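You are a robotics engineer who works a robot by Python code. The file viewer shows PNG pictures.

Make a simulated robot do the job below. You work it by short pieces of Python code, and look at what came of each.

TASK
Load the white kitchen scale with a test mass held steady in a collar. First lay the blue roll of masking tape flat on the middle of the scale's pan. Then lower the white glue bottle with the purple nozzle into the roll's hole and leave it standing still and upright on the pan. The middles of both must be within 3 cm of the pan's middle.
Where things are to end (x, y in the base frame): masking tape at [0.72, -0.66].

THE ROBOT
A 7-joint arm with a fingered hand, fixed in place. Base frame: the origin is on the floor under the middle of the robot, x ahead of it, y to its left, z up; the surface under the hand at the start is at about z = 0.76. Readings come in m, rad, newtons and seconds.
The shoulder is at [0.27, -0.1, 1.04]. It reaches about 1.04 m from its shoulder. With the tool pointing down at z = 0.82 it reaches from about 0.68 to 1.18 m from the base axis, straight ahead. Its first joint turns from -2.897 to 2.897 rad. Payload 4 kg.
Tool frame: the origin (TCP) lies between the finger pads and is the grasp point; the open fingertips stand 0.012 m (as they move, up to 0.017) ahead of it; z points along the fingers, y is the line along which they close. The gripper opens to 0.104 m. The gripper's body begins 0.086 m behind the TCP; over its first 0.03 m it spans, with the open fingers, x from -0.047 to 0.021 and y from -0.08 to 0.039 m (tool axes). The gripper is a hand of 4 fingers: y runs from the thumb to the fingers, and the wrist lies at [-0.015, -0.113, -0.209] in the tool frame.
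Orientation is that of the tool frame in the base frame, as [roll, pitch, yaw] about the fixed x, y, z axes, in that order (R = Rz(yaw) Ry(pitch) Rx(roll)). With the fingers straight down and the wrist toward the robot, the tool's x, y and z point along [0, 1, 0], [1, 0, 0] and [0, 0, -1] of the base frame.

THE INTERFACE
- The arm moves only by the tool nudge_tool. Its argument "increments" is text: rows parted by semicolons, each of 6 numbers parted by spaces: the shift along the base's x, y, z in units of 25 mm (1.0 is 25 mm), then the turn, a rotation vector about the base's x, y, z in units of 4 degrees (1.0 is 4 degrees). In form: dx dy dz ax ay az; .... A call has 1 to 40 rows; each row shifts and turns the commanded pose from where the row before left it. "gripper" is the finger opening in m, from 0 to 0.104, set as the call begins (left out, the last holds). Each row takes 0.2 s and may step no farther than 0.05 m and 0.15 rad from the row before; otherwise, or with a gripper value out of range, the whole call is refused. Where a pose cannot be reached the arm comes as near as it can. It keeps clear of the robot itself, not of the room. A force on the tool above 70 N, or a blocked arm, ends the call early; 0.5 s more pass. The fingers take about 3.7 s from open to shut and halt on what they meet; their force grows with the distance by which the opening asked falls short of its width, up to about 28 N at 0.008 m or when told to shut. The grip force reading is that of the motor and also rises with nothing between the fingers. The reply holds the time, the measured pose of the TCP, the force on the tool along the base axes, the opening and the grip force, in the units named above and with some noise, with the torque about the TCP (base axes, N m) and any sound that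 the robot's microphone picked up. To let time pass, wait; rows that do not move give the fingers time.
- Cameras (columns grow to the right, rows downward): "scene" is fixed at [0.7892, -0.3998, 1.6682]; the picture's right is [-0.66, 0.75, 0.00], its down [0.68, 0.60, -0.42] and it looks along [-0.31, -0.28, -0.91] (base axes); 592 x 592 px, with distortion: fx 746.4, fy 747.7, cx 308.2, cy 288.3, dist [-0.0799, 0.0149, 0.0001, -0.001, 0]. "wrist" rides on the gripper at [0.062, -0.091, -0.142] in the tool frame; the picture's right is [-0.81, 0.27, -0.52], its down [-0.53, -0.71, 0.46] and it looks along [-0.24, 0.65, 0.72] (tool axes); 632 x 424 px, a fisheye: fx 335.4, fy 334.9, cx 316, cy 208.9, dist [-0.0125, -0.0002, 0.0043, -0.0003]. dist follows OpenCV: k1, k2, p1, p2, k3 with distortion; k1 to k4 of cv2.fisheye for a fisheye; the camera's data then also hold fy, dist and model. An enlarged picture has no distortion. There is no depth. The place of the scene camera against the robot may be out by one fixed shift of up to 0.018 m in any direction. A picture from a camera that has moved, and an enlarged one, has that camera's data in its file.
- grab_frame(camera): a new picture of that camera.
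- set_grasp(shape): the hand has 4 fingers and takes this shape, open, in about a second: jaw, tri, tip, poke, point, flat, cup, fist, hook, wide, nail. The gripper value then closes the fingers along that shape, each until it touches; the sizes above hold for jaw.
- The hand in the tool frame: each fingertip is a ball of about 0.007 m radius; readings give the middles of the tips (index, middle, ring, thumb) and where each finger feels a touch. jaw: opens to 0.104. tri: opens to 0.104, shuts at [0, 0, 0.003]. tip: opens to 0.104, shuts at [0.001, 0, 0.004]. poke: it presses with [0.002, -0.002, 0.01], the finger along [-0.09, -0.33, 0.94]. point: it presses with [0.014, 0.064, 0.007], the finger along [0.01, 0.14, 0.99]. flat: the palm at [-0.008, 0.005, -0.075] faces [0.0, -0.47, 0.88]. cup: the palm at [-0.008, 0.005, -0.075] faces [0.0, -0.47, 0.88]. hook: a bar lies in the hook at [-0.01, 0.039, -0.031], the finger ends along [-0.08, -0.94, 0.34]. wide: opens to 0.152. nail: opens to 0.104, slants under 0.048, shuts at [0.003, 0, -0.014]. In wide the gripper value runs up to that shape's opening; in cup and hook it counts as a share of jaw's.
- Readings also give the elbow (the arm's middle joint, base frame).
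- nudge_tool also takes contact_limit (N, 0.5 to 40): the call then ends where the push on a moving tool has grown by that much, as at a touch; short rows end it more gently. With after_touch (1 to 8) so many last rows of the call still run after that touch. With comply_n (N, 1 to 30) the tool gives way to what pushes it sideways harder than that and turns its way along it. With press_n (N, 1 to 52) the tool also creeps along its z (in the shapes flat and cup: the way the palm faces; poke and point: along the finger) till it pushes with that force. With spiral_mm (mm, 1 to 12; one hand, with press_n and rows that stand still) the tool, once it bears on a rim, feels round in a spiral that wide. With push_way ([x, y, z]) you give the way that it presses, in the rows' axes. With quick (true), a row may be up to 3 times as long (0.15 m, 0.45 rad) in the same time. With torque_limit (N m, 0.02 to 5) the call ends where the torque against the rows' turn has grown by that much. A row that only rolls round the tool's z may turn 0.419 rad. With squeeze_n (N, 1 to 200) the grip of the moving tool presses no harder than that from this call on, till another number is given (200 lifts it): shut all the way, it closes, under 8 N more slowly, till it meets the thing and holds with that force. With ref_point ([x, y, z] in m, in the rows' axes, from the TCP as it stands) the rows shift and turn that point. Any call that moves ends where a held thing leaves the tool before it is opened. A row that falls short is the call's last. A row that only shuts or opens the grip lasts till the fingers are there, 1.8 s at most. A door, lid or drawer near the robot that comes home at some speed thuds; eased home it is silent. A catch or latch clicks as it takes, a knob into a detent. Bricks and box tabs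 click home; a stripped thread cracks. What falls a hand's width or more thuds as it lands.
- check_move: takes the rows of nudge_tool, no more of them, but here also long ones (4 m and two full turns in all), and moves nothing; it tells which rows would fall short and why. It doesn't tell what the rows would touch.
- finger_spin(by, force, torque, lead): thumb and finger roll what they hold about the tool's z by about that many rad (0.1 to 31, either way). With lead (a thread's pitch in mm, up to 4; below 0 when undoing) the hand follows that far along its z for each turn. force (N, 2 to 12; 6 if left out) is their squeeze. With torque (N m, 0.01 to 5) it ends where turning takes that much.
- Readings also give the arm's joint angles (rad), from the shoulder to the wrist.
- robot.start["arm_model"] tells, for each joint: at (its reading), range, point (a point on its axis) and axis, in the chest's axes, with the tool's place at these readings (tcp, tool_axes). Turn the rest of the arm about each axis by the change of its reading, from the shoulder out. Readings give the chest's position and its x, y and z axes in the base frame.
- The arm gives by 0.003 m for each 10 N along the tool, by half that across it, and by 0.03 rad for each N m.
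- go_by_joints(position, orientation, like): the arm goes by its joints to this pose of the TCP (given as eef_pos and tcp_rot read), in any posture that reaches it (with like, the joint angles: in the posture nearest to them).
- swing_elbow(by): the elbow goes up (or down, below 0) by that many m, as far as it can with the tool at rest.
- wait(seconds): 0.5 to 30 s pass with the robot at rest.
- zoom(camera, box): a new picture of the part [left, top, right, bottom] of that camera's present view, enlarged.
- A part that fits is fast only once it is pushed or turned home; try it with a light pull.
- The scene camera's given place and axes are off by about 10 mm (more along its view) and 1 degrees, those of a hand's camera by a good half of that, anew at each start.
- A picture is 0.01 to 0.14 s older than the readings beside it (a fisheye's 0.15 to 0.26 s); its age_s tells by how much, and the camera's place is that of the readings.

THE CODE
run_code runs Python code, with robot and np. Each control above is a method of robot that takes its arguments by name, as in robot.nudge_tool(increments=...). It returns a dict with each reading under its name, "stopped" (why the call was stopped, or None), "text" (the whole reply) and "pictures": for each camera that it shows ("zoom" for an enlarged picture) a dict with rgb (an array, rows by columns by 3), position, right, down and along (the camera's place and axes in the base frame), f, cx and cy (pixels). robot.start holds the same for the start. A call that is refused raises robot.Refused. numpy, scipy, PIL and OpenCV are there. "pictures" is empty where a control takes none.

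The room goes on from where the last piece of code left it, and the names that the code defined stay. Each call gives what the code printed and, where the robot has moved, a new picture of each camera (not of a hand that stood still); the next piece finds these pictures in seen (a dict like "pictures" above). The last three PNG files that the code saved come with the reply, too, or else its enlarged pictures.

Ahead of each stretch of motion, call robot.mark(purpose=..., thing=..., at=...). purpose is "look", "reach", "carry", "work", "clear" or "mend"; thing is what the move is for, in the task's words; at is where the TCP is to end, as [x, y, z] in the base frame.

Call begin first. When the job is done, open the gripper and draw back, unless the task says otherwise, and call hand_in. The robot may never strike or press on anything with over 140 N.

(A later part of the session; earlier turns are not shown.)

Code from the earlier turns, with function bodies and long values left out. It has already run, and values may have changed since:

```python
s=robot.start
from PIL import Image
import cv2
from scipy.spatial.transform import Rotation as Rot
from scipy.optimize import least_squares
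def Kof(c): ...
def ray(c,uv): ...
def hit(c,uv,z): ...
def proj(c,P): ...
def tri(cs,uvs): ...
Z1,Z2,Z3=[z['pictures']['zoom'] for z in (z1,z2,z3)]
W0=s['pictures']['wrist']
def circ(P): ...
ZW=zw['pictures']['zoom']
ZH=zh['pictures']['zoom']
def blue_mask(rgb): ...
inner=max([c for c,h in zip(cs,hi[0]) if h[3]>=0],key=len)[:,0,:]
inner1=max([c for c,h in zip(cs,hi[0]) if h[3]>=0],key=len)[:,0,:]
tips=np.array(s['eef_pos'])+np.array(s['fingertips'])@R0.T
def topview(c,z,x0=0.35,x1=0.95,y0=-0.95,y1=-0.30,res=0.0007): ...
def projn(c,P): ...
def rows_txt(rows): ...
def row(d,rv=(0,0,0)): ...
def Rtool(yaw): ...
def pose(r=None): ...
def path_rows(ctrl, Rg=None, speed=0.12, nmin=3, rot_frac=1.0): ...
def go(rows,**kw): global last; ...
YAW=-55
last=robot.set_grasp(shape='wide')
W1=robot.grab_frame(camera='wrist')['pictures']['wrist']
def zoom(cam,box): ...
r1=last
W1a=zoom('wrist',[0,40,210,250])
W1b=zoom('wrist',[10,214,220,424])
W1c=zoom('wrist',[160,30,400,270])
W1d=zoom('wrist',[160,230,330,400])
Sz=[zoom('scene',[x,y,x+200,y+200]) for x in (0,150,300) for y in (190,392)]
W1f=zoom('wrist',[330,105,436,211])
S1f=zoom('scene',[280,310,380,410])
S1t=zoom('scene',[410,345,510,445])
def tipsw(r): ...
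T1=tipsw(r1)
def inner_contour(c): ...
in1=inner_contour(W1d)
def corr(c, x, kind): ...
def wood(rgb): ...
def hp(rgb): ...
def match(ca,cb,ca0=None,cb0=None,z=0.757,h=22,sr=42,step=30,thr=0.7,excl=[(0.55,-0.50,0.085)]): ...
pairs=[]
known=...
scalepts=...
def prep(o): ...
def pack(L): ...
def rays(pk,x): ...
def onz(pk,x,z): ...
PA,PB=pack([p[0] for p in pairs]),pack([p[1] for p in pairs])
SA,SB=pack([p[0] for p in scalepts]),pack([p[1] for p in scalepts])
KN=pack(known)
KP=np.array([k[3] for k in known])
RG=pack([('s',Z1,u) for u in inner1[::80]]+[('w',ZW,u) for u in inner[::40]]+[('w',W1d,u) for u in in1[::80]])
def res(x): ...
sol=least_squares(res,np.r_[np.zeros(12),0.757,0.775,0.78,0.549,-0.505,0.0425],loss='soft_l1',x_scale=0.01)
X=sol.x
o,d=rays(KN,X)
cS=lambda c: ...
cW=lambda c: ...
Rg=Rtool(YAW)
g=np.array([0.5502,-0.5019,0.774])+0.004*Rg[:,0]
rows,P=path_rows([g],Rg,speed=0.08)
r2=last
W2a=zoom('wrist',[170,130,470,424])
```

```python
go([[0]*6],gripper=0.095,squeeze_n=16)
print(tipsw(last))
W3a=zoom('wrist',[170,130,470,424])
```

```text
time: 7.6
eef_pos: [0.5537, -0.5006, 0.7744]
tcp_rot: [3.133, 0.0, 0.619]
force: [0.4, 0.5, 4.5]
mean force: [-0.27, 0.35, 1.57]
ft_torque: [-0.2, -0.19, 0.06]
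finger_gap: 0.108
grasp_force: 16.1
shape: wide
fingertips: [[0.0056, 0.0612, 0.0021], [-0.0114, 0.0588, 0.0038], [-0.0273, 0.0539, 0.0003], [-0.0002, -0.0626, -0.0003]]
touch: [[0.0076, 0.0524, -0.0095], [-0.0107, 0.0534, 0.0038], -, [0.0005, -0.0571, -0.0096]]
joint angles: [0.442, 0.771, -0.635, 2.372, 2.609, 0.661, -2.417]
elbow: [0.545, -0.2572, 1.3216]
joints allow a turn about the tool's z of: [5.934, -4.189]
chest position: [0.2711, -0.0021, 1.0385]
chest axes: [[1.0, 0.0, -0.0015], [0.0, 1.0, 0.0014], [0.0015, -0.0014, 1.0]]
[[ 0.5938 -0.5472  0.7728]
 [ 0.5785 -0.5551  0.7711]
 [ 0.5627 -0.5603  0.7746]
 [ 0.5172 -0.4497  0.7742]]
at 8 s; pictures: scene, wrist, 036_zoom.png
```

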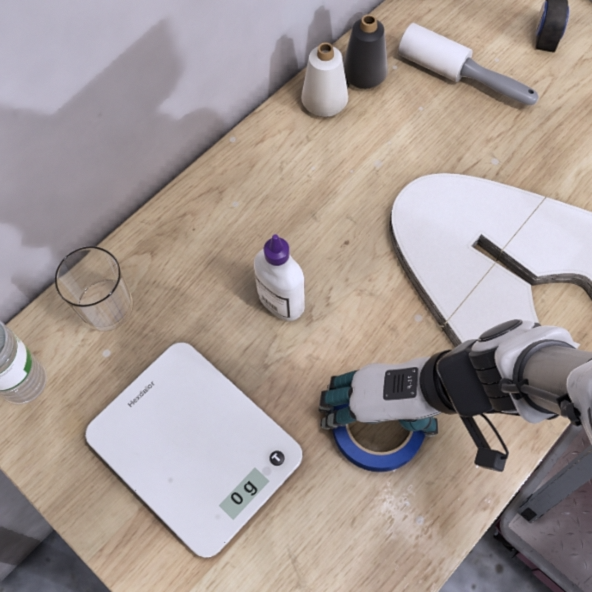

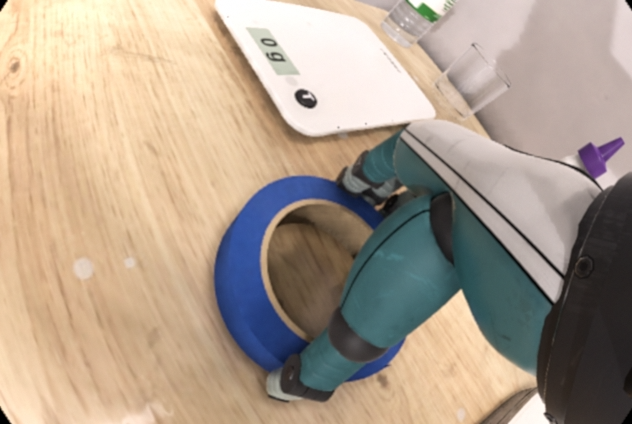

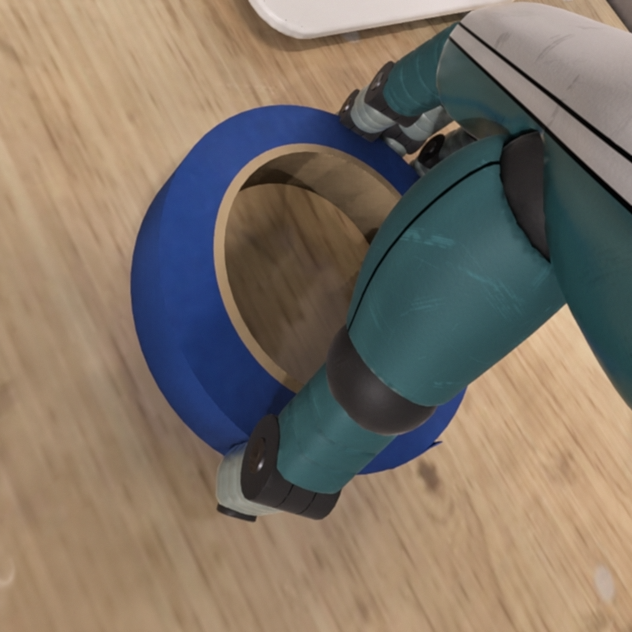

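```python
r3=last
p3,R3=pose(r3)
off=R3.T@(np.array([0.5502,-0.5019,0.7728])-p3);print(off)
goal=np.array([0.721,-0.658,0.7728+0.0184])
place=goal-Rg@off
robot.mark(purpose='carry',thing='blue roll of masking tape',at=place.tolist())
rows,P=path_rows([p3+[0,0,0.045],p3+[0.015,-0.014,0.06]],Rg,speed=0.06)
go(rows)
r4=last
W4a=zoom('wrist',[170,130,470,424]);W4=robot.grab_frame(camera='wrist')['pictures']['wrist']
S4a=zoom('scene',[280,330,450,500])
```

```text
[-0.0036 -0.001   0.0016]
time: 9.2
eef_pos: [0.5684, -0.5128, 0.8318]
tcp_rot: [3.142, -0.004, 0.608]
force: [-0.4, 0.5, -0.7]
ft_torque: [0.01, 0.02, -0.01]
finger_gap: 0.1083
grasp_force: 16.1
shape: wide
fingertips: [[0.0067, 0.0593, 0.0023], [-0.0114, 0.0588, 0.0038], [-0.0274, 0.0533, -0.0003], [-0.0018, -0.0628, -0.0014]]
touch: [[0.0072, 0.0523, -0.0077], [-0.0093, 0.0527, 0.0042], -, [0.0009, -0.0576, -0.0096]]
joint angles: [0.443, 0.611, -0.632, 2.325, 2.461, 0.471, -2.316]
elbow: [0.5032, -0.2364, 1.368]
joints allow a turn about the tool's z of: [5.934, -4.014]
chest position: [0.2712, -0.0023, 1.0385]
chest axes: [[1.0, 0.0, -0.0016], [0.0, 1.0, 0.0016], [0.0016, -0.0016, 1.0]]
at 9 s; pictures: scene, wrist, 039_zoom.png, 041_zoom.png
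```

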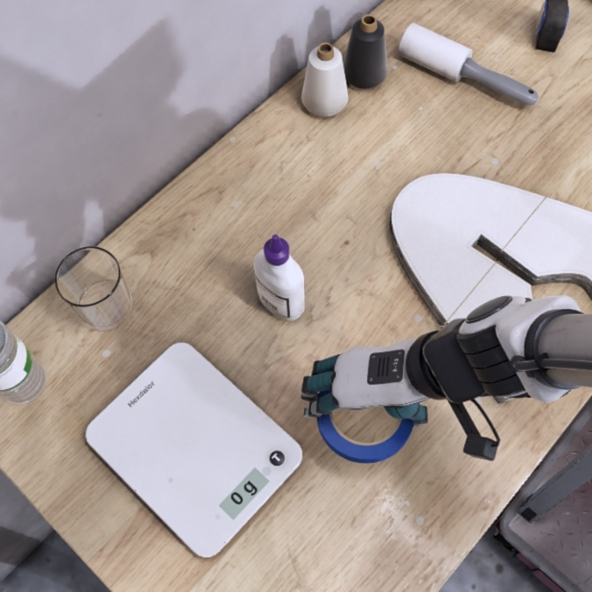

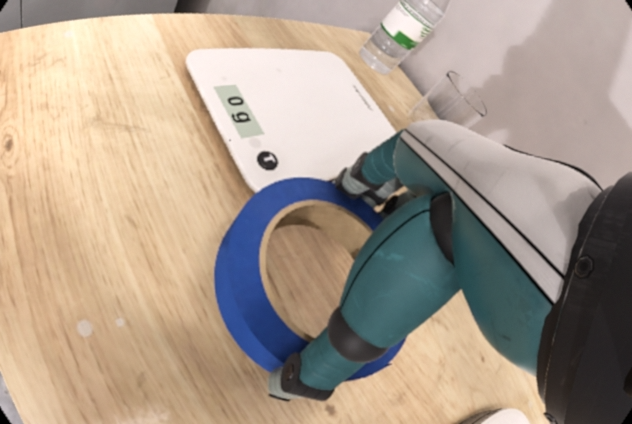

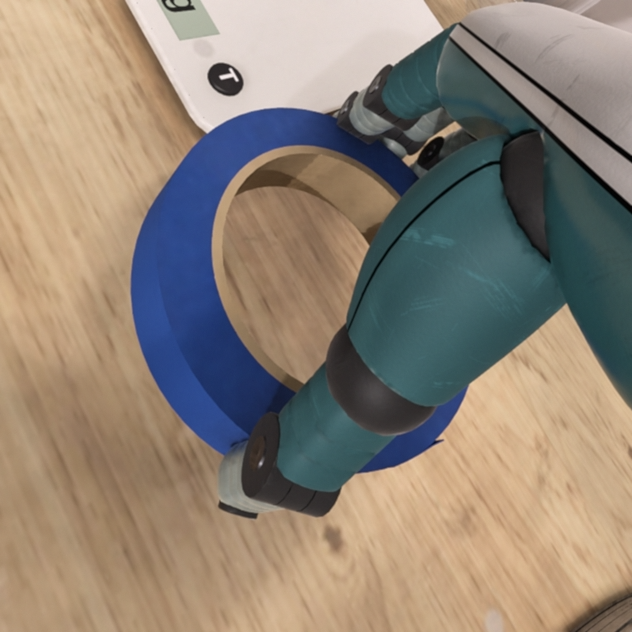

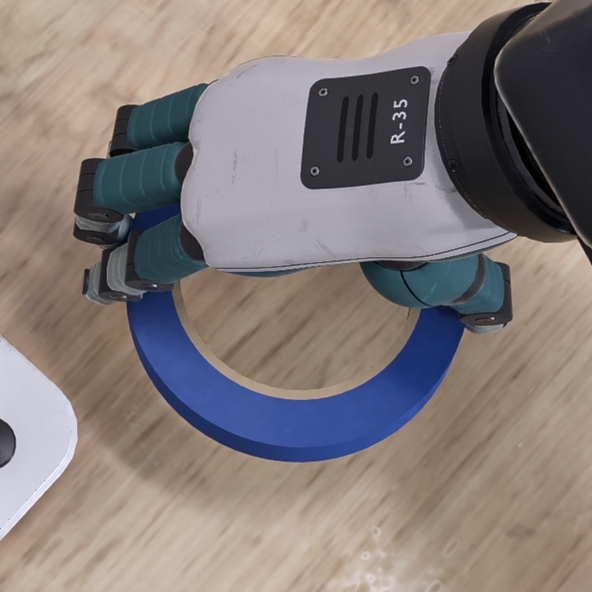

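```python
rows,P=path_rows([place+[-0.02,0.02,0.05],place+[0,0,0.045],place+[0,0,0.009]],Rg,speed=0.10)
print(robot.check_move(increments=rows_txt(rows))['text'])
go(rows)
if last['stopped'] is None:
    p,R=pose();d=place+[0,0,-0.003]-p
    go([row(d/4)]*4,contact_limit=3)
print(place)
W5a=zoom('wrist',[100,130,470,424]);S5a=zoom('scene',[70,325,320,575])
```

```text
every row is in reach
fingertips at the last pose, as now bent (base frame): [[0.764, -0.702, 0.799], [0.748, -0.711, 0.797], [0.732, -0.716, 0.801], [0.687, -0.606, 0.803]]
time: 12.1
eef_pos: [0.7255, -0.6586, 0.8012]
tcp_rot: [-3.138, 0.006, 0.607]
force: [-0.1, -0.7, -1.4]
ft_torque: [-0.02, -0.01, -0.02]
finger_gap: 0.1087
grasp_force: 16.4
shape: wide
fingertips: [[0.0063, 0.0603, 0.0022], [-0.0114, 0.0588, 0.0038], [-0.0274, 0.0533, -0.0003], [0.001, -0.063, -0.0011]]
touch: [[0.0065, 0.0513, -0.0084], [-0.0085, 0.0527, 0.0041], -, [0.0018, -0.0571, -0.0086]]
joint angles: [0.859, 0.85, -0.054, 1.642, 2.058, -0.016, -1.983]
elbow: [0.4946, -0.3612, 1.294]
joints allow a turn about the tool's z of: [2.269, -0.524]
chest position: [0.2722, -0.0009, 1.0389]
chest axes: [[1.0, -0.0001, -0.0017], [0.0001, 1.0, 0.0022], [0.0017, -0.0022, 1.0]]
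time: 13.5
eef_pos: [0.7256, -0.6584, 0.7956]
tcp_rot: [-3.14, 0.006, 0.607]
force: [0.0, 0.5, 0.4]
ft_torque: [-0.01, -0.03, -0.02]
finger_gap: 0.1084
grasp_force: 16.2
shape: wide
fingertips: [[0.0063, 0.0603, 0.0022], [-0.0114, 0.0588, 0.0038], [-0.0274, 0.0533, -0.0003], [0.0002, -0.0621, -0.0008]]
touch: [[0.0062, 0.0514, -0.008], [-0.0096, 0.0528, 0.0044], -, [0.0007, -0.057, -0.0094]]
joint angles: [0.824, 0.862, -0.103, 1.646, 2.059, 0.017, -1.958]
elbow: [0.5021, -0.3578, 1.2885]
joints allow a turn about the tool's z of: [2.269, -0.175]
chest position: [0.2722, -0.0008, 1.0389]
chest axes: [[1.0, 0.0001, -0.0017], [-0.0001, 1.0, 0.0021], [0.0017, -0.0021, 1.0]]
stopped in row 4: the force on the tool changed by as much as was asked; the commanded pose now lies on the row's line, as far along as the tool got
[ 0.7245 -0.6567  0.7928]
at 14 s; pictures: scene, wrist, 046_zoom.png, 047_zoom.png
```

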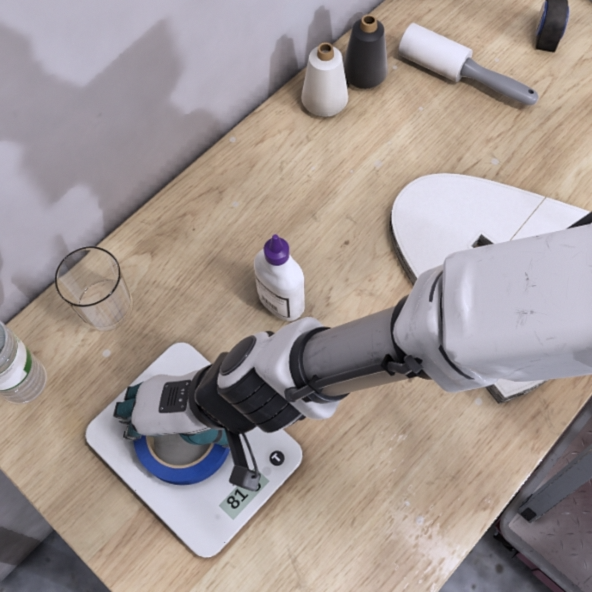

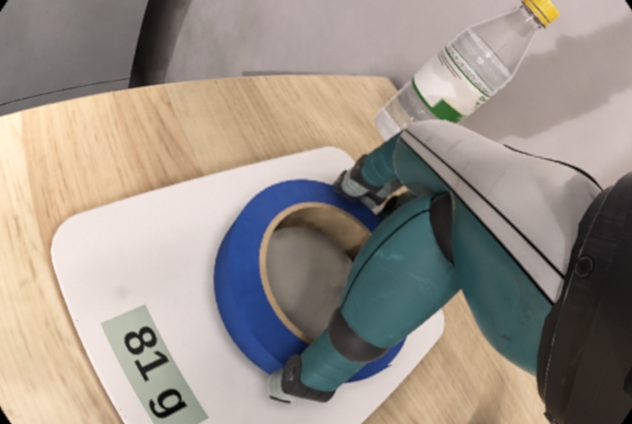

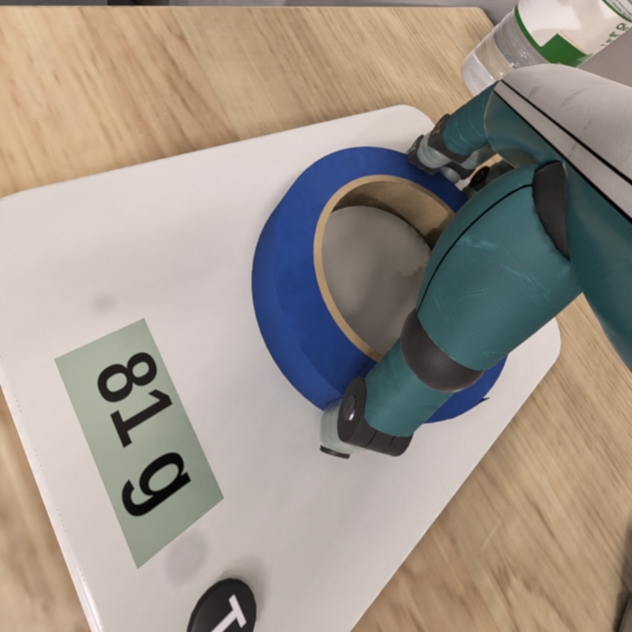

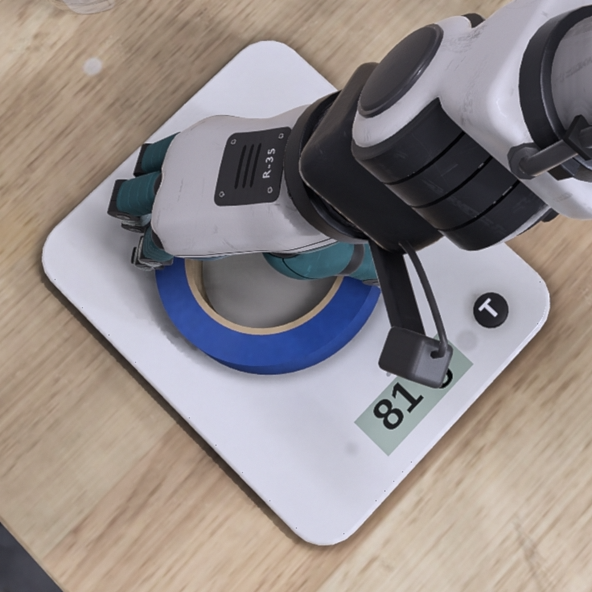

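```python
r5=last
print(r2['pictures'].keys())
Wb=r2['pictures']['wrist']
crop=cv2.resize(Wb['rgb'][120:200,552:632],None,fx=8,fy=8,interpolation=cv2.INTER_CUBIC)
Zb=zoom('scene',[230,225,330,325])
Zc=zoom('scene',[252,228,302,278])
Image.fromarray(crop).save('a.png');Image.fromarray(np.hstack([Zb['rgb'],Zc['rgb']])).save('b.png')
print(tri([cS(Z2),cW(Wb)],[(273,106),(623,140)]))
```

```text
dict_keys([])
Traceback (most recent call last):
  File "code12", line 4, in <module>
    Wb=r2['pictures']['wrist']
       ~~~~~~~~~~~~~~^^^^^^^^^
KeyError: 'wrist'
at 14 s; pictures: none, as the robot has not moved
```

```python
import glob
print(sorted(glob.glob('*.png')))
Zb=zoom('scene',[230,225,330,325])
```

```text
['a.png', 'b.png', 'c.png', 'top.png']
at 14 s; pictures: 049_zoom.png
```

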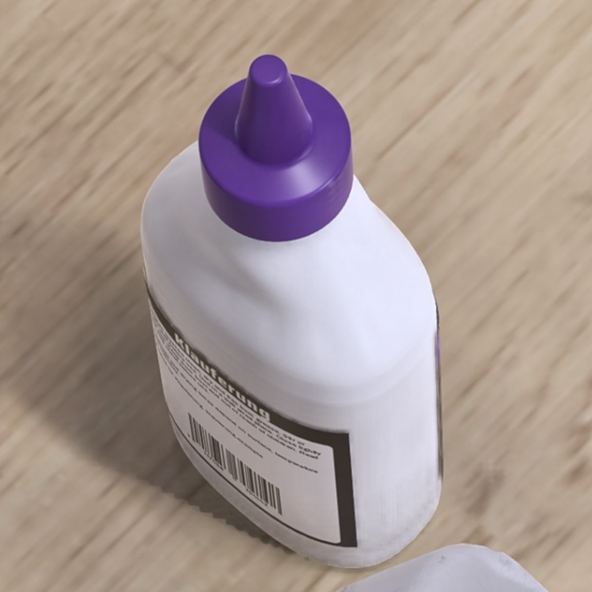

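```python
def fish(c): 
    d=dict(W0);d.update({k:c[k] for k in ('position','right','down','along')});return d
for c,uv in ((W2a,(622.5,139.5)),(W3a,(621.5,141))):
    print(tri([cS(Zb),cW(fish(c))],[(267,68),uv]))
tip,_=tri([cS(Zb),cW(fish(W2a))],[(267,68),(622.5,139.5)])
def zon(c,uv,xy):
    d=ray(c,uv)[0];o=c['position'];t=((np.array(xy)-o[:2])@d[:2])/(d[:2]@d[:2]);return o+t*d
for n,uv in (('cap top',(275,139)),('cap bottom',(279,175)),('nozzle base',(274,128))):
    print(n,zon(cS(Zb),uv,tip[:2]))
print('cap dia',np.linalg.norm(np.diff(hit(cS(Zb),[(199,139),(352,139)],0.885),axis=0)))
print('base',hit(cS(Zb),[(355,568),(410,545),(441,495),(290,550),(230,508),(185,460)],0.761))
im=Zb['rgb'].copy()
def draw(im,c,P,col=(255,0,0)):
    cv2.polylines(im,[np.round(projn(c,P)).astype(np.int32)],True,col,1)
def ell(c,a,b,z,ang=0):
    t=np.linspace(0,2*np.pi,80);E=np.c_[a*np.cos(t),b*np.sin(t)]@np.array([[np.cos(ang),np.sin(ang)],[-np.sin(ang),np.cos(ang)]])
    return np.c_[E+np.array(c[:2]),np.full(80,z)]
draw(im,cS(Zb),ell(tip,0.018,0.032,0.761));draw(im,cS(Zb),ell(tip,0.018,0.032,0.84))
Image.fromarray(im).save('a.png')
```

```text
(array([ 0.5109, -0.7028,  0.9342]), [np.float64(0.001107732015880925), np.float64(0.0011077320158808049)])
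(array([ 0.5111, -0.702 ,  0.936 ]), [np.float64(0.0006623846521244674), np.float64(0.0006623846521242434)])
cap top [ 0.5102 -0.7022  0.9075]
cap bottom [ 0.5102 -0.7022  0.8926]
nozzle base [ 0.5102 -0.7022  0.9119]
cap dia 0.030197493531439374
base [[ 0.5238 -0.6753  0.761 ]
 [ 0.5117 -0.6702  0.761 ]
 [ 0.4984 -0.6733  0.761 ]
 [ 0.5304 -0.6888  0.761 ]
 [ 0.5321 -0.7055  0.761 ]
 [ 0.5305 -0.7209  0.761 ]]
at 14 s; pictures: a.png
```

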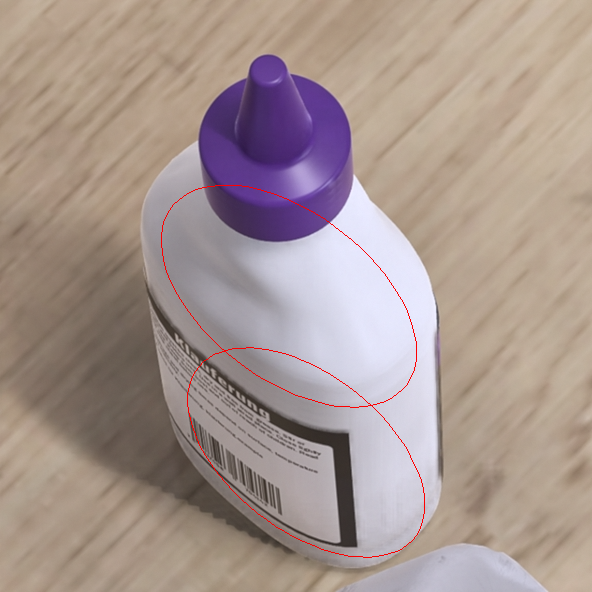

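```python
AM=s['arm_model'];q0=np.array(AM['at']);PT=np.array(AM['point']);AX=np.array(AM['axis']);CH=np.array(s['chest position'])
def fk(q):
    R=np.eye(3);t=np.zeros(3);ax=[];pt=[]
    for i in range(7):
        ax.append(R@AX[i]);pt.append(R@PT[i]+t+CH)
        Ri=Rot.from_rotvec(AX[i]/np.linalg.norm(AX[i])*(q[i]-q0[i])).as_matrix()
        t=t+R@(PT[i]-Ri@PT[i]);R=R@Ri
    return R@np.array(AM['tcp'])+t+CH,R@np.array(AM['tool_axes']).T,np.array(ax),np.array(pt)
def sim(rows,q):
    q=np.array(q,float);p,R,_,_=fk(q);out=[]
    for r in rows:
        for k in range(6):
            p=p+np.array(r[:3])*0.025/6;R=Rot.from_rotvec(np.radians(np.array(r[3:])*4/6)).as_matrix()@R
            for it in range(4):
                pc,Rc,ax,pt=fk(q);J=np.vstack([np.cross(ax,pc-pt).T,0.3*ax.T])
                e=np.r_[p-pc,0.3*Rot.from_matrix(R@Rc.T).as_rotvec()]
                q=q+J.T@np.linalg.solve(J@J.T+1e-4*np.eye(6),e)
        out.append(q.copy())
    return np.array(out)
B=np.array([0.5105,-0.7025,0.90])
p5,_=pose()
for yaw in (0,-20,-35,-55,-75):
    rows,P=path_rows([p5+[0,0,0.16],p5+[-0.07,-0.015,0.20],B+[0,0,0.07]],Rtool(yaw),speed=0.12)
    more=[row([0,0,-0.066]),row([0,0,0.065]),row([0.105,0.022,0]),row([0.105,0.022,0]),row([0,0,-0.045])]
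    print(yaw,len(rows),robot.check_move(increments=rows_txt(rows+more))['text'].split('\n')[0])
    Q=sim(rows+more,last['joint angles']);print(Q[[1,3,5,7,9,11,-6,-5,-4,-2,-1]].round(2))
print(P)
```

```text
0 15 every row is in reach
[[ 0.92  0.83  0.03  1.65  2.01 -0.03 -2.01]
 [ 1.21  0.81  0.41  1.64  2.01 -0.19 -2.29]
 [ 1.52  0.85  0.82  1.62  2.15 -0.38 -2.74]
 [ 1.77  0.93  1.14  1.59  2.27 -0.57 -3.18]
 [ 1.95  1.05  1.33  1.56  2.34 -0.75 -3.53]
 [ 2.04  1.14  1.42  1.52  2.38 -0.9  -3.77]
 [ 2.08  1.19  1.46  1.49  2.4  -1.   -3.92]
 [ 2.08  1.26  1.39  1.53  2.34 -0.91 -3.93]
 [ 2.08  1.19  1.46  1.49  2.4  -1.   -3.92]
 [ 1.67  1.15  1.34  1.34  2.34 -0.88 -3.67]
 [ 1.67  1.2   1.3   1.38  2.31 -0.81 -3.67]]
-20 15 every row is in reach
[[ 0.9   0.83  0.01  1.65  2.02 -0.03 -2.  ]
 [ 1.14  0.79  0.32  1.65  2.03 -0.17 -2.21]
 [ 1.41  0.77  0.67  1.64  2.14 -0.32 -2.56]
 [ 1.69  0.8   0.97  1.64  2.26 -0.46 -2.92]
 [ 1.91  0.88  1.17  1.65  2.33 -0.56 -3.21]
 [ 2.05  0.97  1.27  1.65  2.36 -0.65 -3.42]
 [ 2.11  1.02  1.32  1.64  2.37 -0.71 -3.55]
 [ 2.09  1.08  1.23  1.68  2.3  -0.6  -3.53]
 [ 2.11  1.02  1.32  1.64  2.37 -0.71 -3.55]
 [ 1.64  0.97  1.14  1.48  2.3  -0.63 -3.23]
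 [ 1.63  1.    1.08  1.52  2.25 -0.55 -3.2 ]]
-35 15 every row is in reach
[[ 0.89  0.83 -0.01  1.65  2.03 -0.03 -1.99]
 [ 1.09  0.78  0.25  1.65  2.04 -0.16 -2.15]
 [ 1.32  0.73  0.55  1.65  2.14 -0.3  -2.43]
 [ 1.58  0.71  0.8   1.67  2.26 -0.39 -2.72]
 [ 1.83  0.74  0.99  1.71  2.33 -0.44 -2.96]
 [ 1.99  0.8   1.1   1.72  2.35 -0.48 -3.14]
 [ 2.07  0.85  1.16  1.73  2.36 -0.51 -3.24]
 [ 2.01  0.89  1.03  1.77  2.28 -0.38 -3.19]
 [ 2.07  0.85  1.16  1.73  2.36 -0.51 -3.24]
 [ 1.53  0.81  0.91  1.56  2.28 -0.49 -2.87]
 [ 1.49  0.84  0.82  1.59  2.22 -0.39 -2.81]]
-55 15 every row is in reach
[[ 0.88  0.83 -0.03  1.65  2.04 -0.03 -1.98]
 [ 1.02  0.77  0.17  1.65  2.06 -0.16 -2.09]
 [ 1.19  0.69  0.38  1.66  2.15 -0.28 -2.27]
 [ 1.4   0.62  0.56  1.7   2.26 -0.35 -2.46]
 [ 1.6   0.59  0.68  1.75  2.32 -0.34 -2.62]
 [ 1.76  0.59  0.75  1.79  2.35 -0.33 -2.73]
 [ 1.85  0.6   0.79  1.81  2.36 -0.32 -2.79]
 [ 1.69  0.65  0.57  1.86  2.27 -0.15 -2.68]
 [ 1.85  0.61  0.8   1.81  2.36 -0.31 -2.79]
 [ 1.26  0.65  0.53  1.6   2.25 -0.42 -2.38]
 [ 1.2   0.69  0.42  1.63  2.17 -0.33 -2.28]]
-75 15 every row is in reach
[[ 0.86  0.83 -0.04  1.65  2.05 -0.03 -1.97]
 [ 0.96  0.76  0.1   1.65  2.08 -0.16 -2.03]
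 [ 1.07  0.67  0.24  1.66  2.17 -0.29 -2.12]
 [ 1.2   0.57  0.32  1.7   2.26 -0.36 -2.21]
 [ 1.31  0.51  0.34  1.76  2.3  -0.34 -2.27]
 [ 1.39  0.48  0.33  1.81  2.31 -0.31 -2.29]
 [ 1.44  0.48  0.31  1.84  2.31 -0.28 -2.3 ]
 [ 1.21  0.56  0.02  1.89  2.17 -0.09 -2.09]
 [ 1.44  0.48  0.32  1.84  2.3  -0.28 -2.28]
 [ 1.    0.62  0.24  1.58  2.23 -0.53 -1.97]
 [ 0.95  0.67  0.16  1.61  2.15 -0.44 -1.86]]
[[ 0.7256 -0.6584  0.7956]
 [ 0.7256 -0.6584  0.7993]
 [ 0.7254 -0.6584  0.8104]
 [ 0.7245 -0.6586  0.8283]
 [ 0.722  -0.6592  0.8521]
 [ 0.7164 -0.6603  0.8805]
 [ 0.7054 -0.6627  0.9112]
 [ 0.6861 -0.6667  0.94  ]
 [ 0.6582 -0.6725  0.9614]
 [ 0.6259 -0.6791  0.9729]
 [ 0.5941 -0.6856  0.9769]
 [ 0.5657 -0.6914  0.9767]
 [ 0.5423 -0.6961  0.9747]
 [ 0.5248 -0.6996  0.9724]
 [ 0.5141 -0.7018  0.9706]
 [ 0.5105 -0.7025  0.97  ]]
at 14 s; pictures: scene, wrist
```

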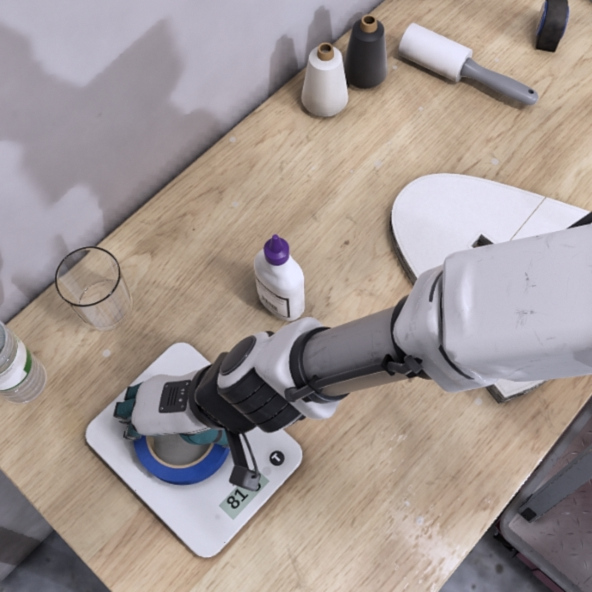

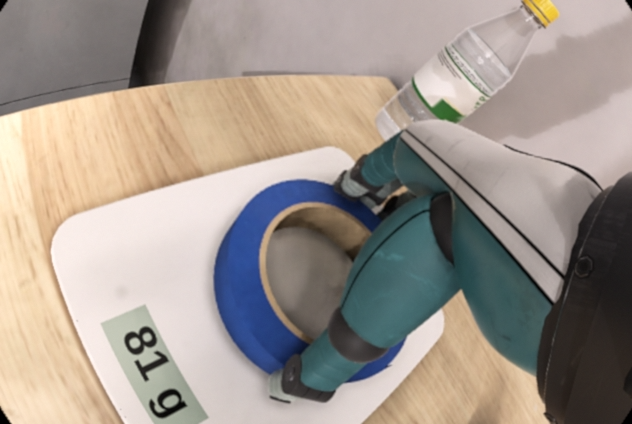

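```python
YB=-62;Rb=Rtool(YB)
robot.mark(purpose='clear',thing='blue roll of masking tape',at=p5.tolist())
go([[0]*6],gripper=0.130)
if last['finger_gap']>0.124:
    robot.mark(purpose='reach',thing='white glue bottle with the purple nozzle',at=B.tolist())
    p5,_=pose()
    rows,P=path_rows([p5+[0,0,0.17],p5+[-0.06,-0.012,0.205],B+[0,0,0.068]],Rb,speed=0.12)
    go(rows)
    if last['stopped'] is None:
        last=robot.set_grasp(shape='tri');print(last['text'])
r6=last
W6=robot.grab_frame(camera='wrist')['pictures']['wrist']
S6a=zoom('scene',[120,375,240,495])
```

```text
time: 14.9
eef_pos: [0.7254, -0.658, 0.7953]
tcp_rot: [-3.14, 0.007, 0.607]
force: [0.6, 0.7, -0.1]
mean force: [0.17, 0.1, 0.33]
ft_torque: [0.02, -0.02, 0.01]
finger_gap: 0.1299
grasp_force: 0.1
shape: wide
fingertips: [[0.0059, 0.0719, -0.0045], [-0.0113, 0.0721, -0.0035], [-0.0281, 0.0718, -0.0082], [-0.0002, -0.0725, -0.006]]
joint angles: [0.827, 0.862, -0.098, 1.646, 2.058, 0.014, -1.96]
elbow: [0.5014, -0.3586, 1.2862]
joints allow a turn about the tool's z of: [2.269, -0.175]
chest position: [0.2722, -0.0008, 1.0389]
chest axes: [[1.0, 0.0, -0.0017], [0.0, 1.0, 0.0021], [0.0017, -0.0021, 1.0]]
time: 18.2
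eef_pos: [0.5108, -0.7, 0.968]
tcp_rot: [-3.14, -0.006, 0.492]
force: [-0.1, -1.0, 0.1]
ft_torque: [-0.02, 0.01, 0.0]
finger_gap: 0.1297
grasp_force: 0.0
shape: wide
fingertips: [[0.0059, 0.0719, -0.0045], [-0.0113, 0.0721, -0.0035], [-0.0282, 0.0728, -0.0089], [-0.0002, -0.0725, -0.006]]
joint angles: [1.751, 0.555, 0.675, 1.834, 2.286, -0.29, -2.567]
elbow: [0.2503, -0.3495, 1.386]
joints allow a turn about the tool's z of: [6.109, -0.349]
chest position: [0.2718, -0.0008, 1.0391]
chest axes: [[1.0, 0.0, -0.0013], [0.0, 1.0, 0.0021], [0.0013, -0.0021, 1.0]]
time: 19.1
eef_pos: [0.511, -0.7002, 0.9681]
tcp_rot: [-3.139, -0.004, 0.488]
force: [-0.1, -0.5, 0.3]
ft_torque: [0.0, 0.04, -0.02]
finger_gap: 0.094
grasp_force: 0.0
shape: tri
fingertips: [[0.0082, 0.0574, 0.003], [-0.009, 0.059, 0.0041], [-0.0266, -0.0069, -0.0503], [0.0007, -0.0588, 0.0013]]
joint angles: [1.751, 0.555, 0.675, 1.834, 2.286, -0.291, -2.567]
elbow: [0.2466, -0.3522, 1.3827]
chest position: [0.2718, -0.0008, 1.0391]
chest axes: [[1.0, 0.0, -0.0013], [0.0, 1.0, 0.0022], [0.0013, -0.0022, 1.0]]
at 19 s; pictures: scene, wrist, 060_zoom.png
```

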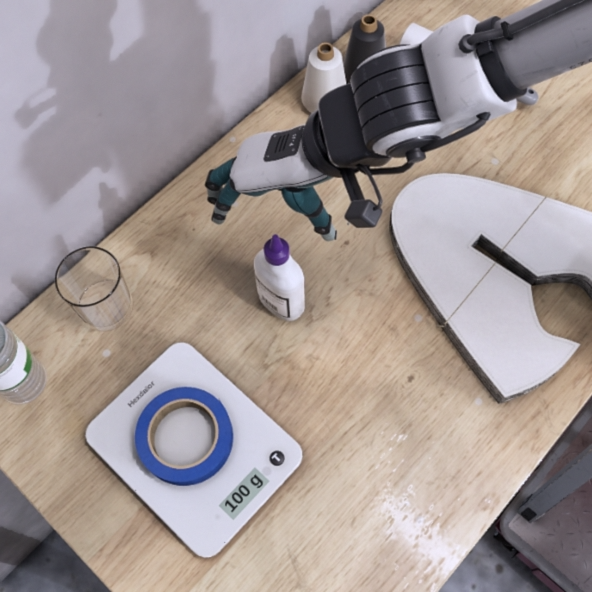

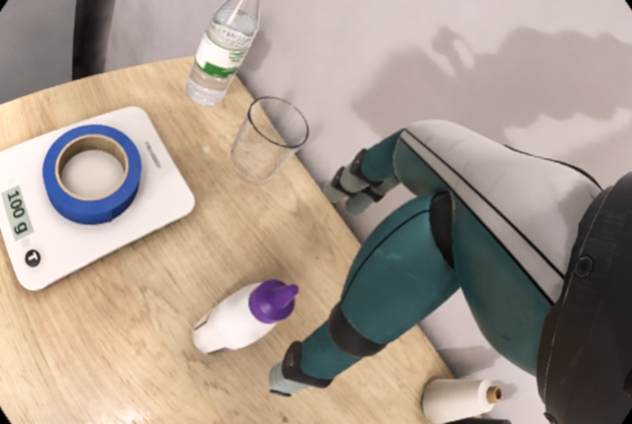

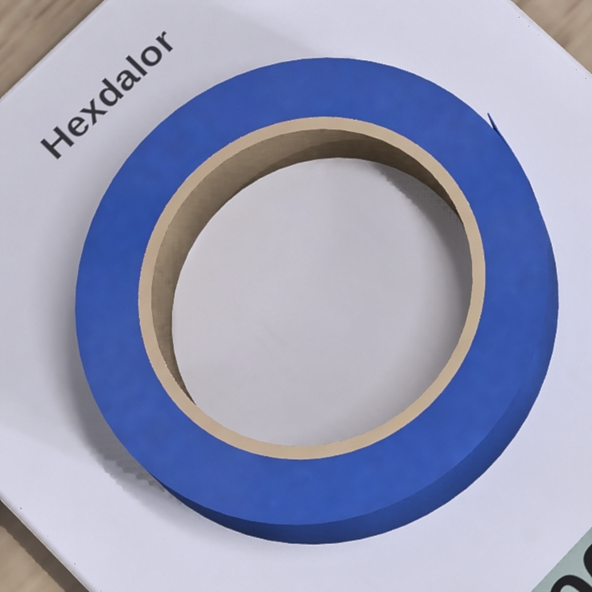

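```python
W6b=zoom('wrist',[30,110,160,240]);W6a=zoom('wrist',[180,250,315,385]);S6b=zoom('scene',[195,170,355,330])
i_s=inner_contour(S6a);i_w=inner_contour(W6b)
for z in (0.800,0.804,0.808):
    print(z,circ(hit(cS(S6a),i_s,z))[:2],circ(hit(cW(W6b),i_w,z))[:2])
im=W6a['rgb'].copy()
for r_,z in ((0.0148,0.8926),(0.0148,0.9075),(0.003,0.934)): draw(im,cW(W6a),ell(B,r_,r_,z),(0,255,0))
draw(im,cW(W6a),ell(B,0.021,0.033,0.761))
im2=S6b['rgb'].copy()
for u in projn(cS(S6b),tipsw(r6)): cv2.circle(im2,(int(u[0]),int(u[1])),22,(255,0,0),1)
for u in projn(cW(W6a),tipsw(r6)): cv2.circle(im,(int(u[0]),int(u[1])),60,(255,0,0),1)
Image.fromarray(im).save('a.png');Image.fromarray(im2).save('b.png')
```

```text
0.8 (array([ 0.7217, -0.6583]), np.float64(0.041633823434167)) (array([ 0.7224, -0.6575]), np.float64(0.042089092293277945))
0.804 (array([ 0.7219, -0.6571]), np.float64(0.04143878972972688)) (array([ 0.7198, -0.6567]), np.float64(0.04154750256239345))
0.808 (array([ 0.7221, -0.6559]), np.float64(0.04124375602529319)) (array([ 0.7172, -0.6559]), np.float64(0.0410059128314907))
at 19 s; pictures: a.png, b.png
```

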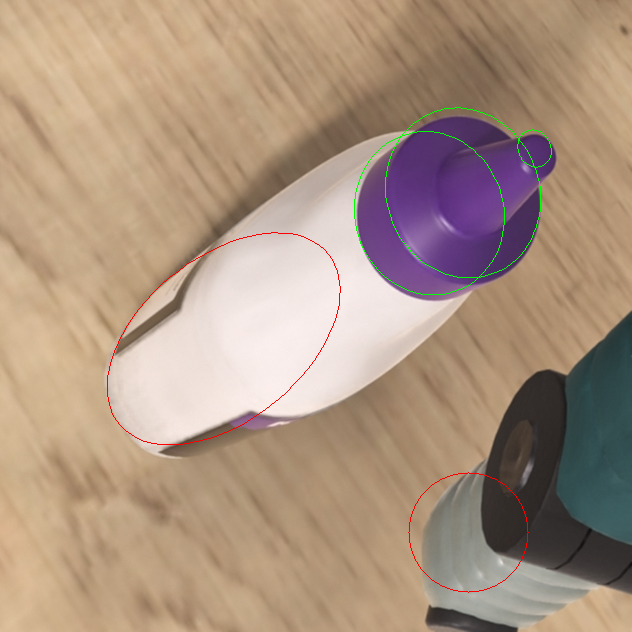

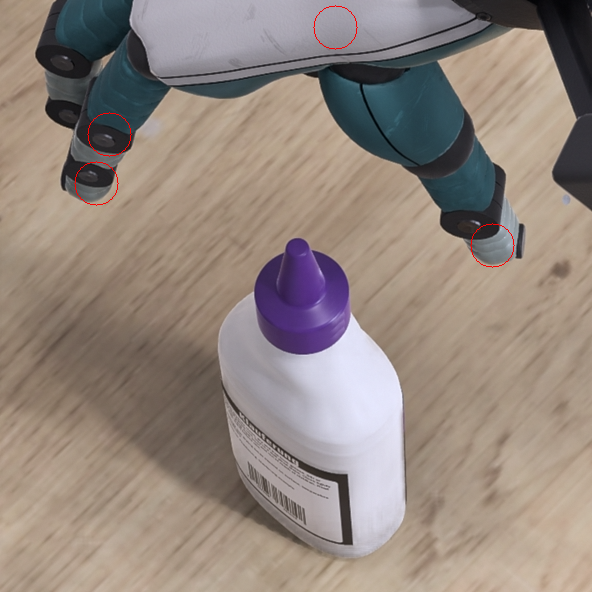

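```python
B=np.array([0.5096,-0.7024,0.90])
g=np.array([B[0],B[1],0.9075])
robot.mark(purpose='reach',thing='white glue bottle with the purple nozzle',at=g.tolist())
rows,P=path_rows([g],Rb,speed=0.05)
go(rows,gripper=0.052)
r7=last
print(tipsw(last))
W7a=zoom('wrist',[200,170,400,370]);S7=zoom('scene',[220,210,340,330])
```

```text
time: 21.2
eef_pos: [0.5072, -0.7024, 0.9073]
tcp_rot: [-3.139, 0.001, 0.491]
force: [-0.6, 0.2, -0.3]
ft_torque: [0.0, 0.01, 0.02]
finger_gap: 0.0517
grasp_force: 0.0
shape: tri
fingertips: [[0.0086, 0.0323, 0.0052], [-0.0092, 0.033, 0.0041], [-0.025, -0.0074, -0.0547], [0.0002, -0.0345, 0.0031]]
joint angles: [1.573, 0.599, 0.428, 1.873, 2.138, -0.129, -2.391]
elbow: [0.2872, -0.3696, 1.3683]
joints allow a turn about the tool's z of: [6.109, -0.349]
chest position: [0.2718, -0.0009, 1.039]
chest axes: [[1.0, 0.0, -0.0014], [0.0, 1.0, 0.0022], [0.0014, -0.0022, 1.0]]
[[ 0.53   -0.7268  0.902 ]
 [ 0.5146 -0.7358  0.9031]
 [ 0.4818 -0.7078  0.962 ]
 [ 0.4911 -0.6719  0.9043]]
at 21 s; pictures: scene, wrist, 066_zoom.png, 067_zoom.png
```

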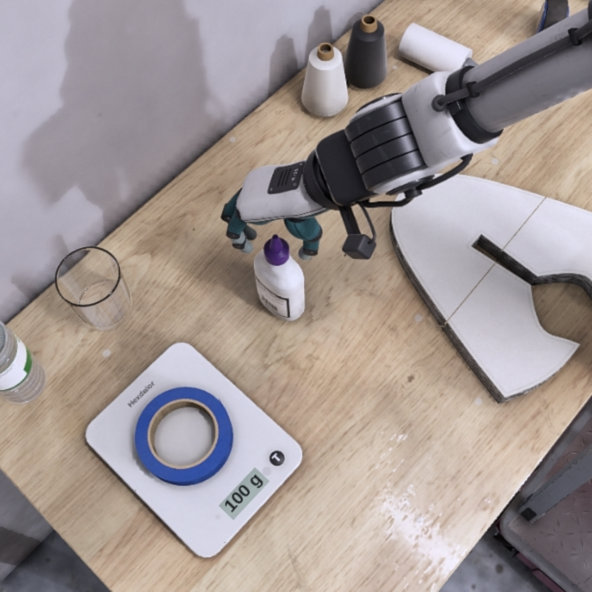

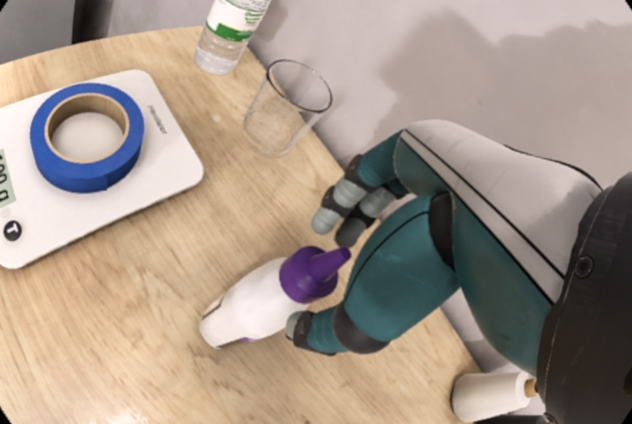

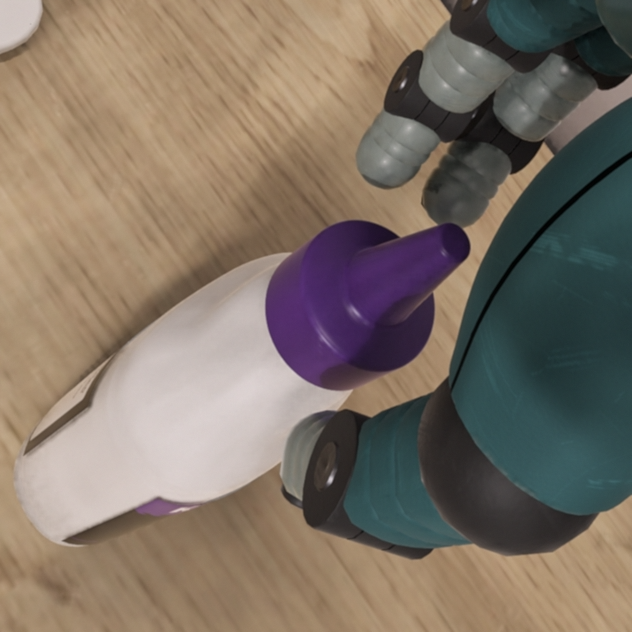

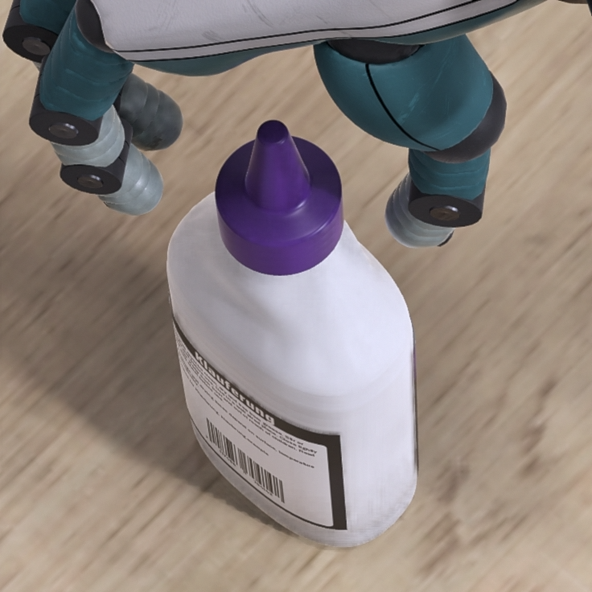

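```python
p7,R7=pose(r7)
for n,a,b in (('index',(135,187),(385,161)),('middle',(155,123),(452,198)),('thumb',(414,217),(320,458)),('nozzle',(273,131),(453,243))):
    q,e=tri([cS(S7),cW(W7a)],[a,b]);print(n,q,np.round(e,4),R7.T@(q-p7))
def purple(rgb):
    h=cv2.cvtColor(rgb,cv2.COLOR_RGB2HSV);return ((h[...,0]>122)&(h[...,0]<160)&(h[...,1]>80)).astype(np.uint8)
def outline(m): return max(cv2.findContours(m,cv2.RETR_EXTERNAL,cv2.CHAIN_APPROX_NONE)[0],key=len)[:,0,:].astype(float)
def capres(x,c,pts):
    h1=cv2.convexHull(projn(c,np.vstack([ell(x,x[2],x[2],x[3]),ell(x,x[2],x[2],x[4])])).astype(np.float32))
    h2=cv2.convexHull(projn(c,np.vstack([ell(x,0.0075,0.0075,x[4]+0.004),ell(x,0.003,0.003,x[5])])).astype(np.float32))
    return np.array([max(cv2.pointPolygonTest(h1,tuple(u),True),cv2.pointPolygonTest(h2,tuple(u),True)) for u in pts])
obs=[(c,outline(purple(c['rgb']))[::6]) for c in (cS(S7),cW(W7a),cW(W6a))]
for ob in (obs,obs[:2],obs[1:]):
    so=least_squares(lambda x:np.concatenate([capres(x,c,p) for c,p in ob]),[B[0],B[1],0.0148,0.8926,0.9075,0.934],diff_step=2e-4,loss='soft_l1');print(so.x,np.abs(so.fun).mean())
```

```text
index [ 0.5299 -0.7305  0.8982] [0.001 0.001] [0.0067 0.0355 0.009 ]
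middle [ 0.515  -0.7386  0.8998] [0.0007 0.0007] [-0.0102  0.0356  0.0074]
thumb [ 0.4932 -0.6756  0.9023] [0.001 0.001] [ 0.0003 -0.0302  0.0051]
nozzle [ 0.5095 -0.7034  0.9306] [0.0013 0.0013] [ 0.0016  0.0019 -0.0233]
[ 0.51   -0.7029  0.0141  0.8898  0.902   0.9332] 5.936464145615928
[ 0.5108 -0.7021  0.0138  0.8882  0.9032  0.9317] 5.796736162401524
[ 0.5094 -0.709   0.0149  0.8776  0.8928  0.9237] 5.654596654695883
at 21 s; pictures: none, as the robot has not moved
```

```python
ims=[]
for c,p in obs:
    im=c['rgb'].copy()
    for u in p: cv2.circle(im,(int(u[0]),int(u[1])),1,(255,255,0),-1)
    for r_,z in ((0.0148,0.8926),(0.0148,0.9075),(0.003,0.934)): draw(im,c,ell(B,r_,r_,z),(0,255,0))
    ims.append(im[:592,:592])
Image.fromarray(np.hstack(ims)).save('a.png')
```

```text
at 21 s; pictures: a.png
```

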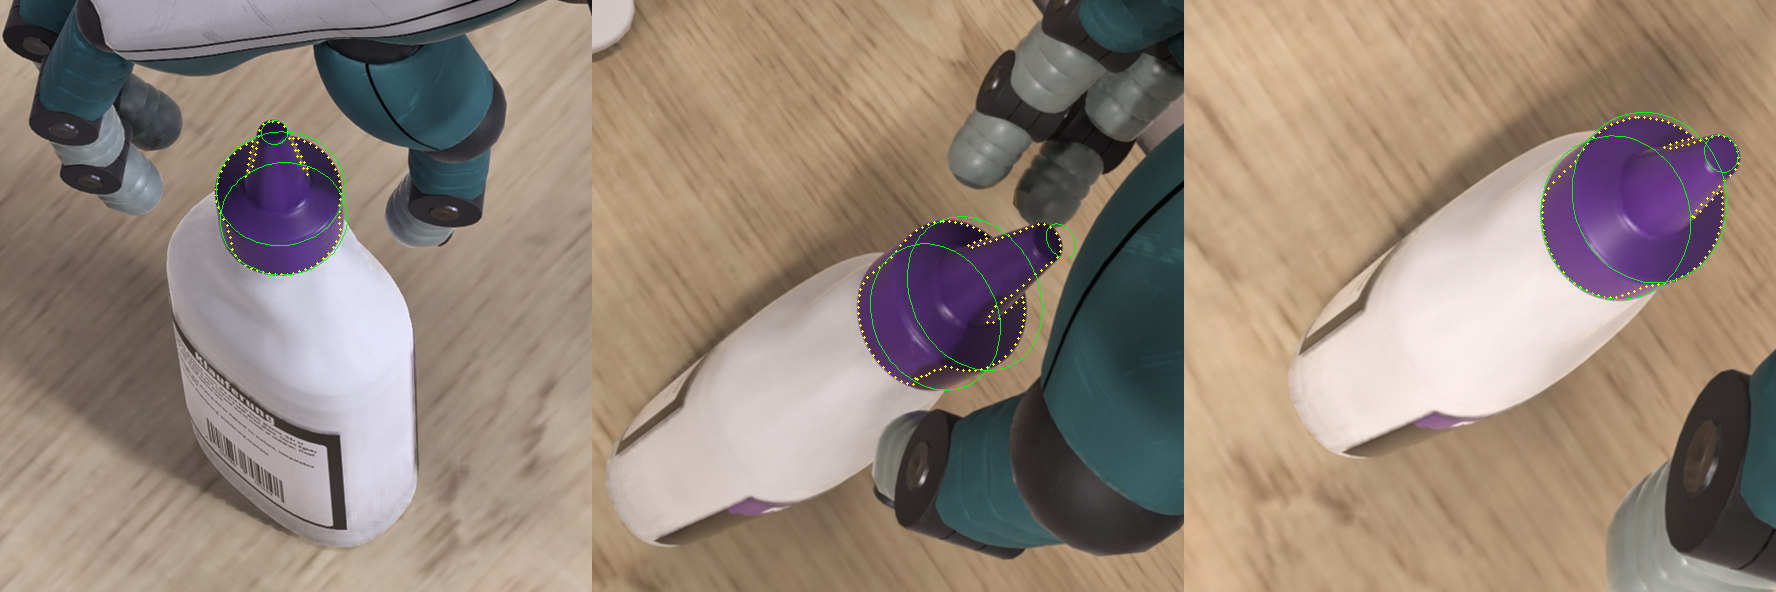

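```python
robot.mark(purpose='reach',thing='white glue bottle with the purple nozzle',at=(p7+[0.0022,0.0008,-0.0033]).tolist())
go([row([0.0022,0.0008,-0.0033])]+[[0]*6]*5,gripper=0.015,squeeze_n=18)
r8=last
print(tipsw(last))
W8a=zoom('wrist',[190,170,400,380]);S8=zoom('scene',[220,210,340,330])
```

```text
time: 22.8
eef_pos: [0.5088, -0.7003, 0.9046]
tcp_rot: [-3.139, 0.001, 0.491]
force: [-0.5, -0.5, 0.8]
mean force: [-0.1, 0.41, -0.08]
ft_torque: [-0.01, 0.01, -0.02]
finger_gap: 0.0219
grasp_force: 18.3
shape: tri
fingertips: [[0.0085, 0.0186, 0.0043], [-0.0095, 0.0169, 0.0039], [-0.0246, -0.0068, -0.0615], [0.0002, -0.0186, 0.0028]]
touch: [[0.0075, 0.0137, 0.0039], [-0.0063, 0.0132, 0.004], -, [0.0005, -0.0145, 0.003]]
joint angles: [1.552, 0.599, 0.403, 1.874, 2.131, -0.119, -2.374]
elbow: [0.2895, -0.3704, 1.3716]
joints allow a turn about the tool's z of: [6.109, -0.349]
chest position: [0.2719, -0.0009, 1.039]
chest axes: [[1.0, 0.0, -0.0014], [0.0, 1.0, 0.0022], [0.0014, -0.0022, 1.0]]
[[ 0.5251 -0.7127  0.9002]
 [ 0.5084 -0.7197  0.9007]
 [ 0.484  -0.706   0.9661]
 [ 0.5002 -0.6838  0.9018]]
at 23 s; pictures: scene, wrist, 070_zoom.png, 071_zoom.png
```

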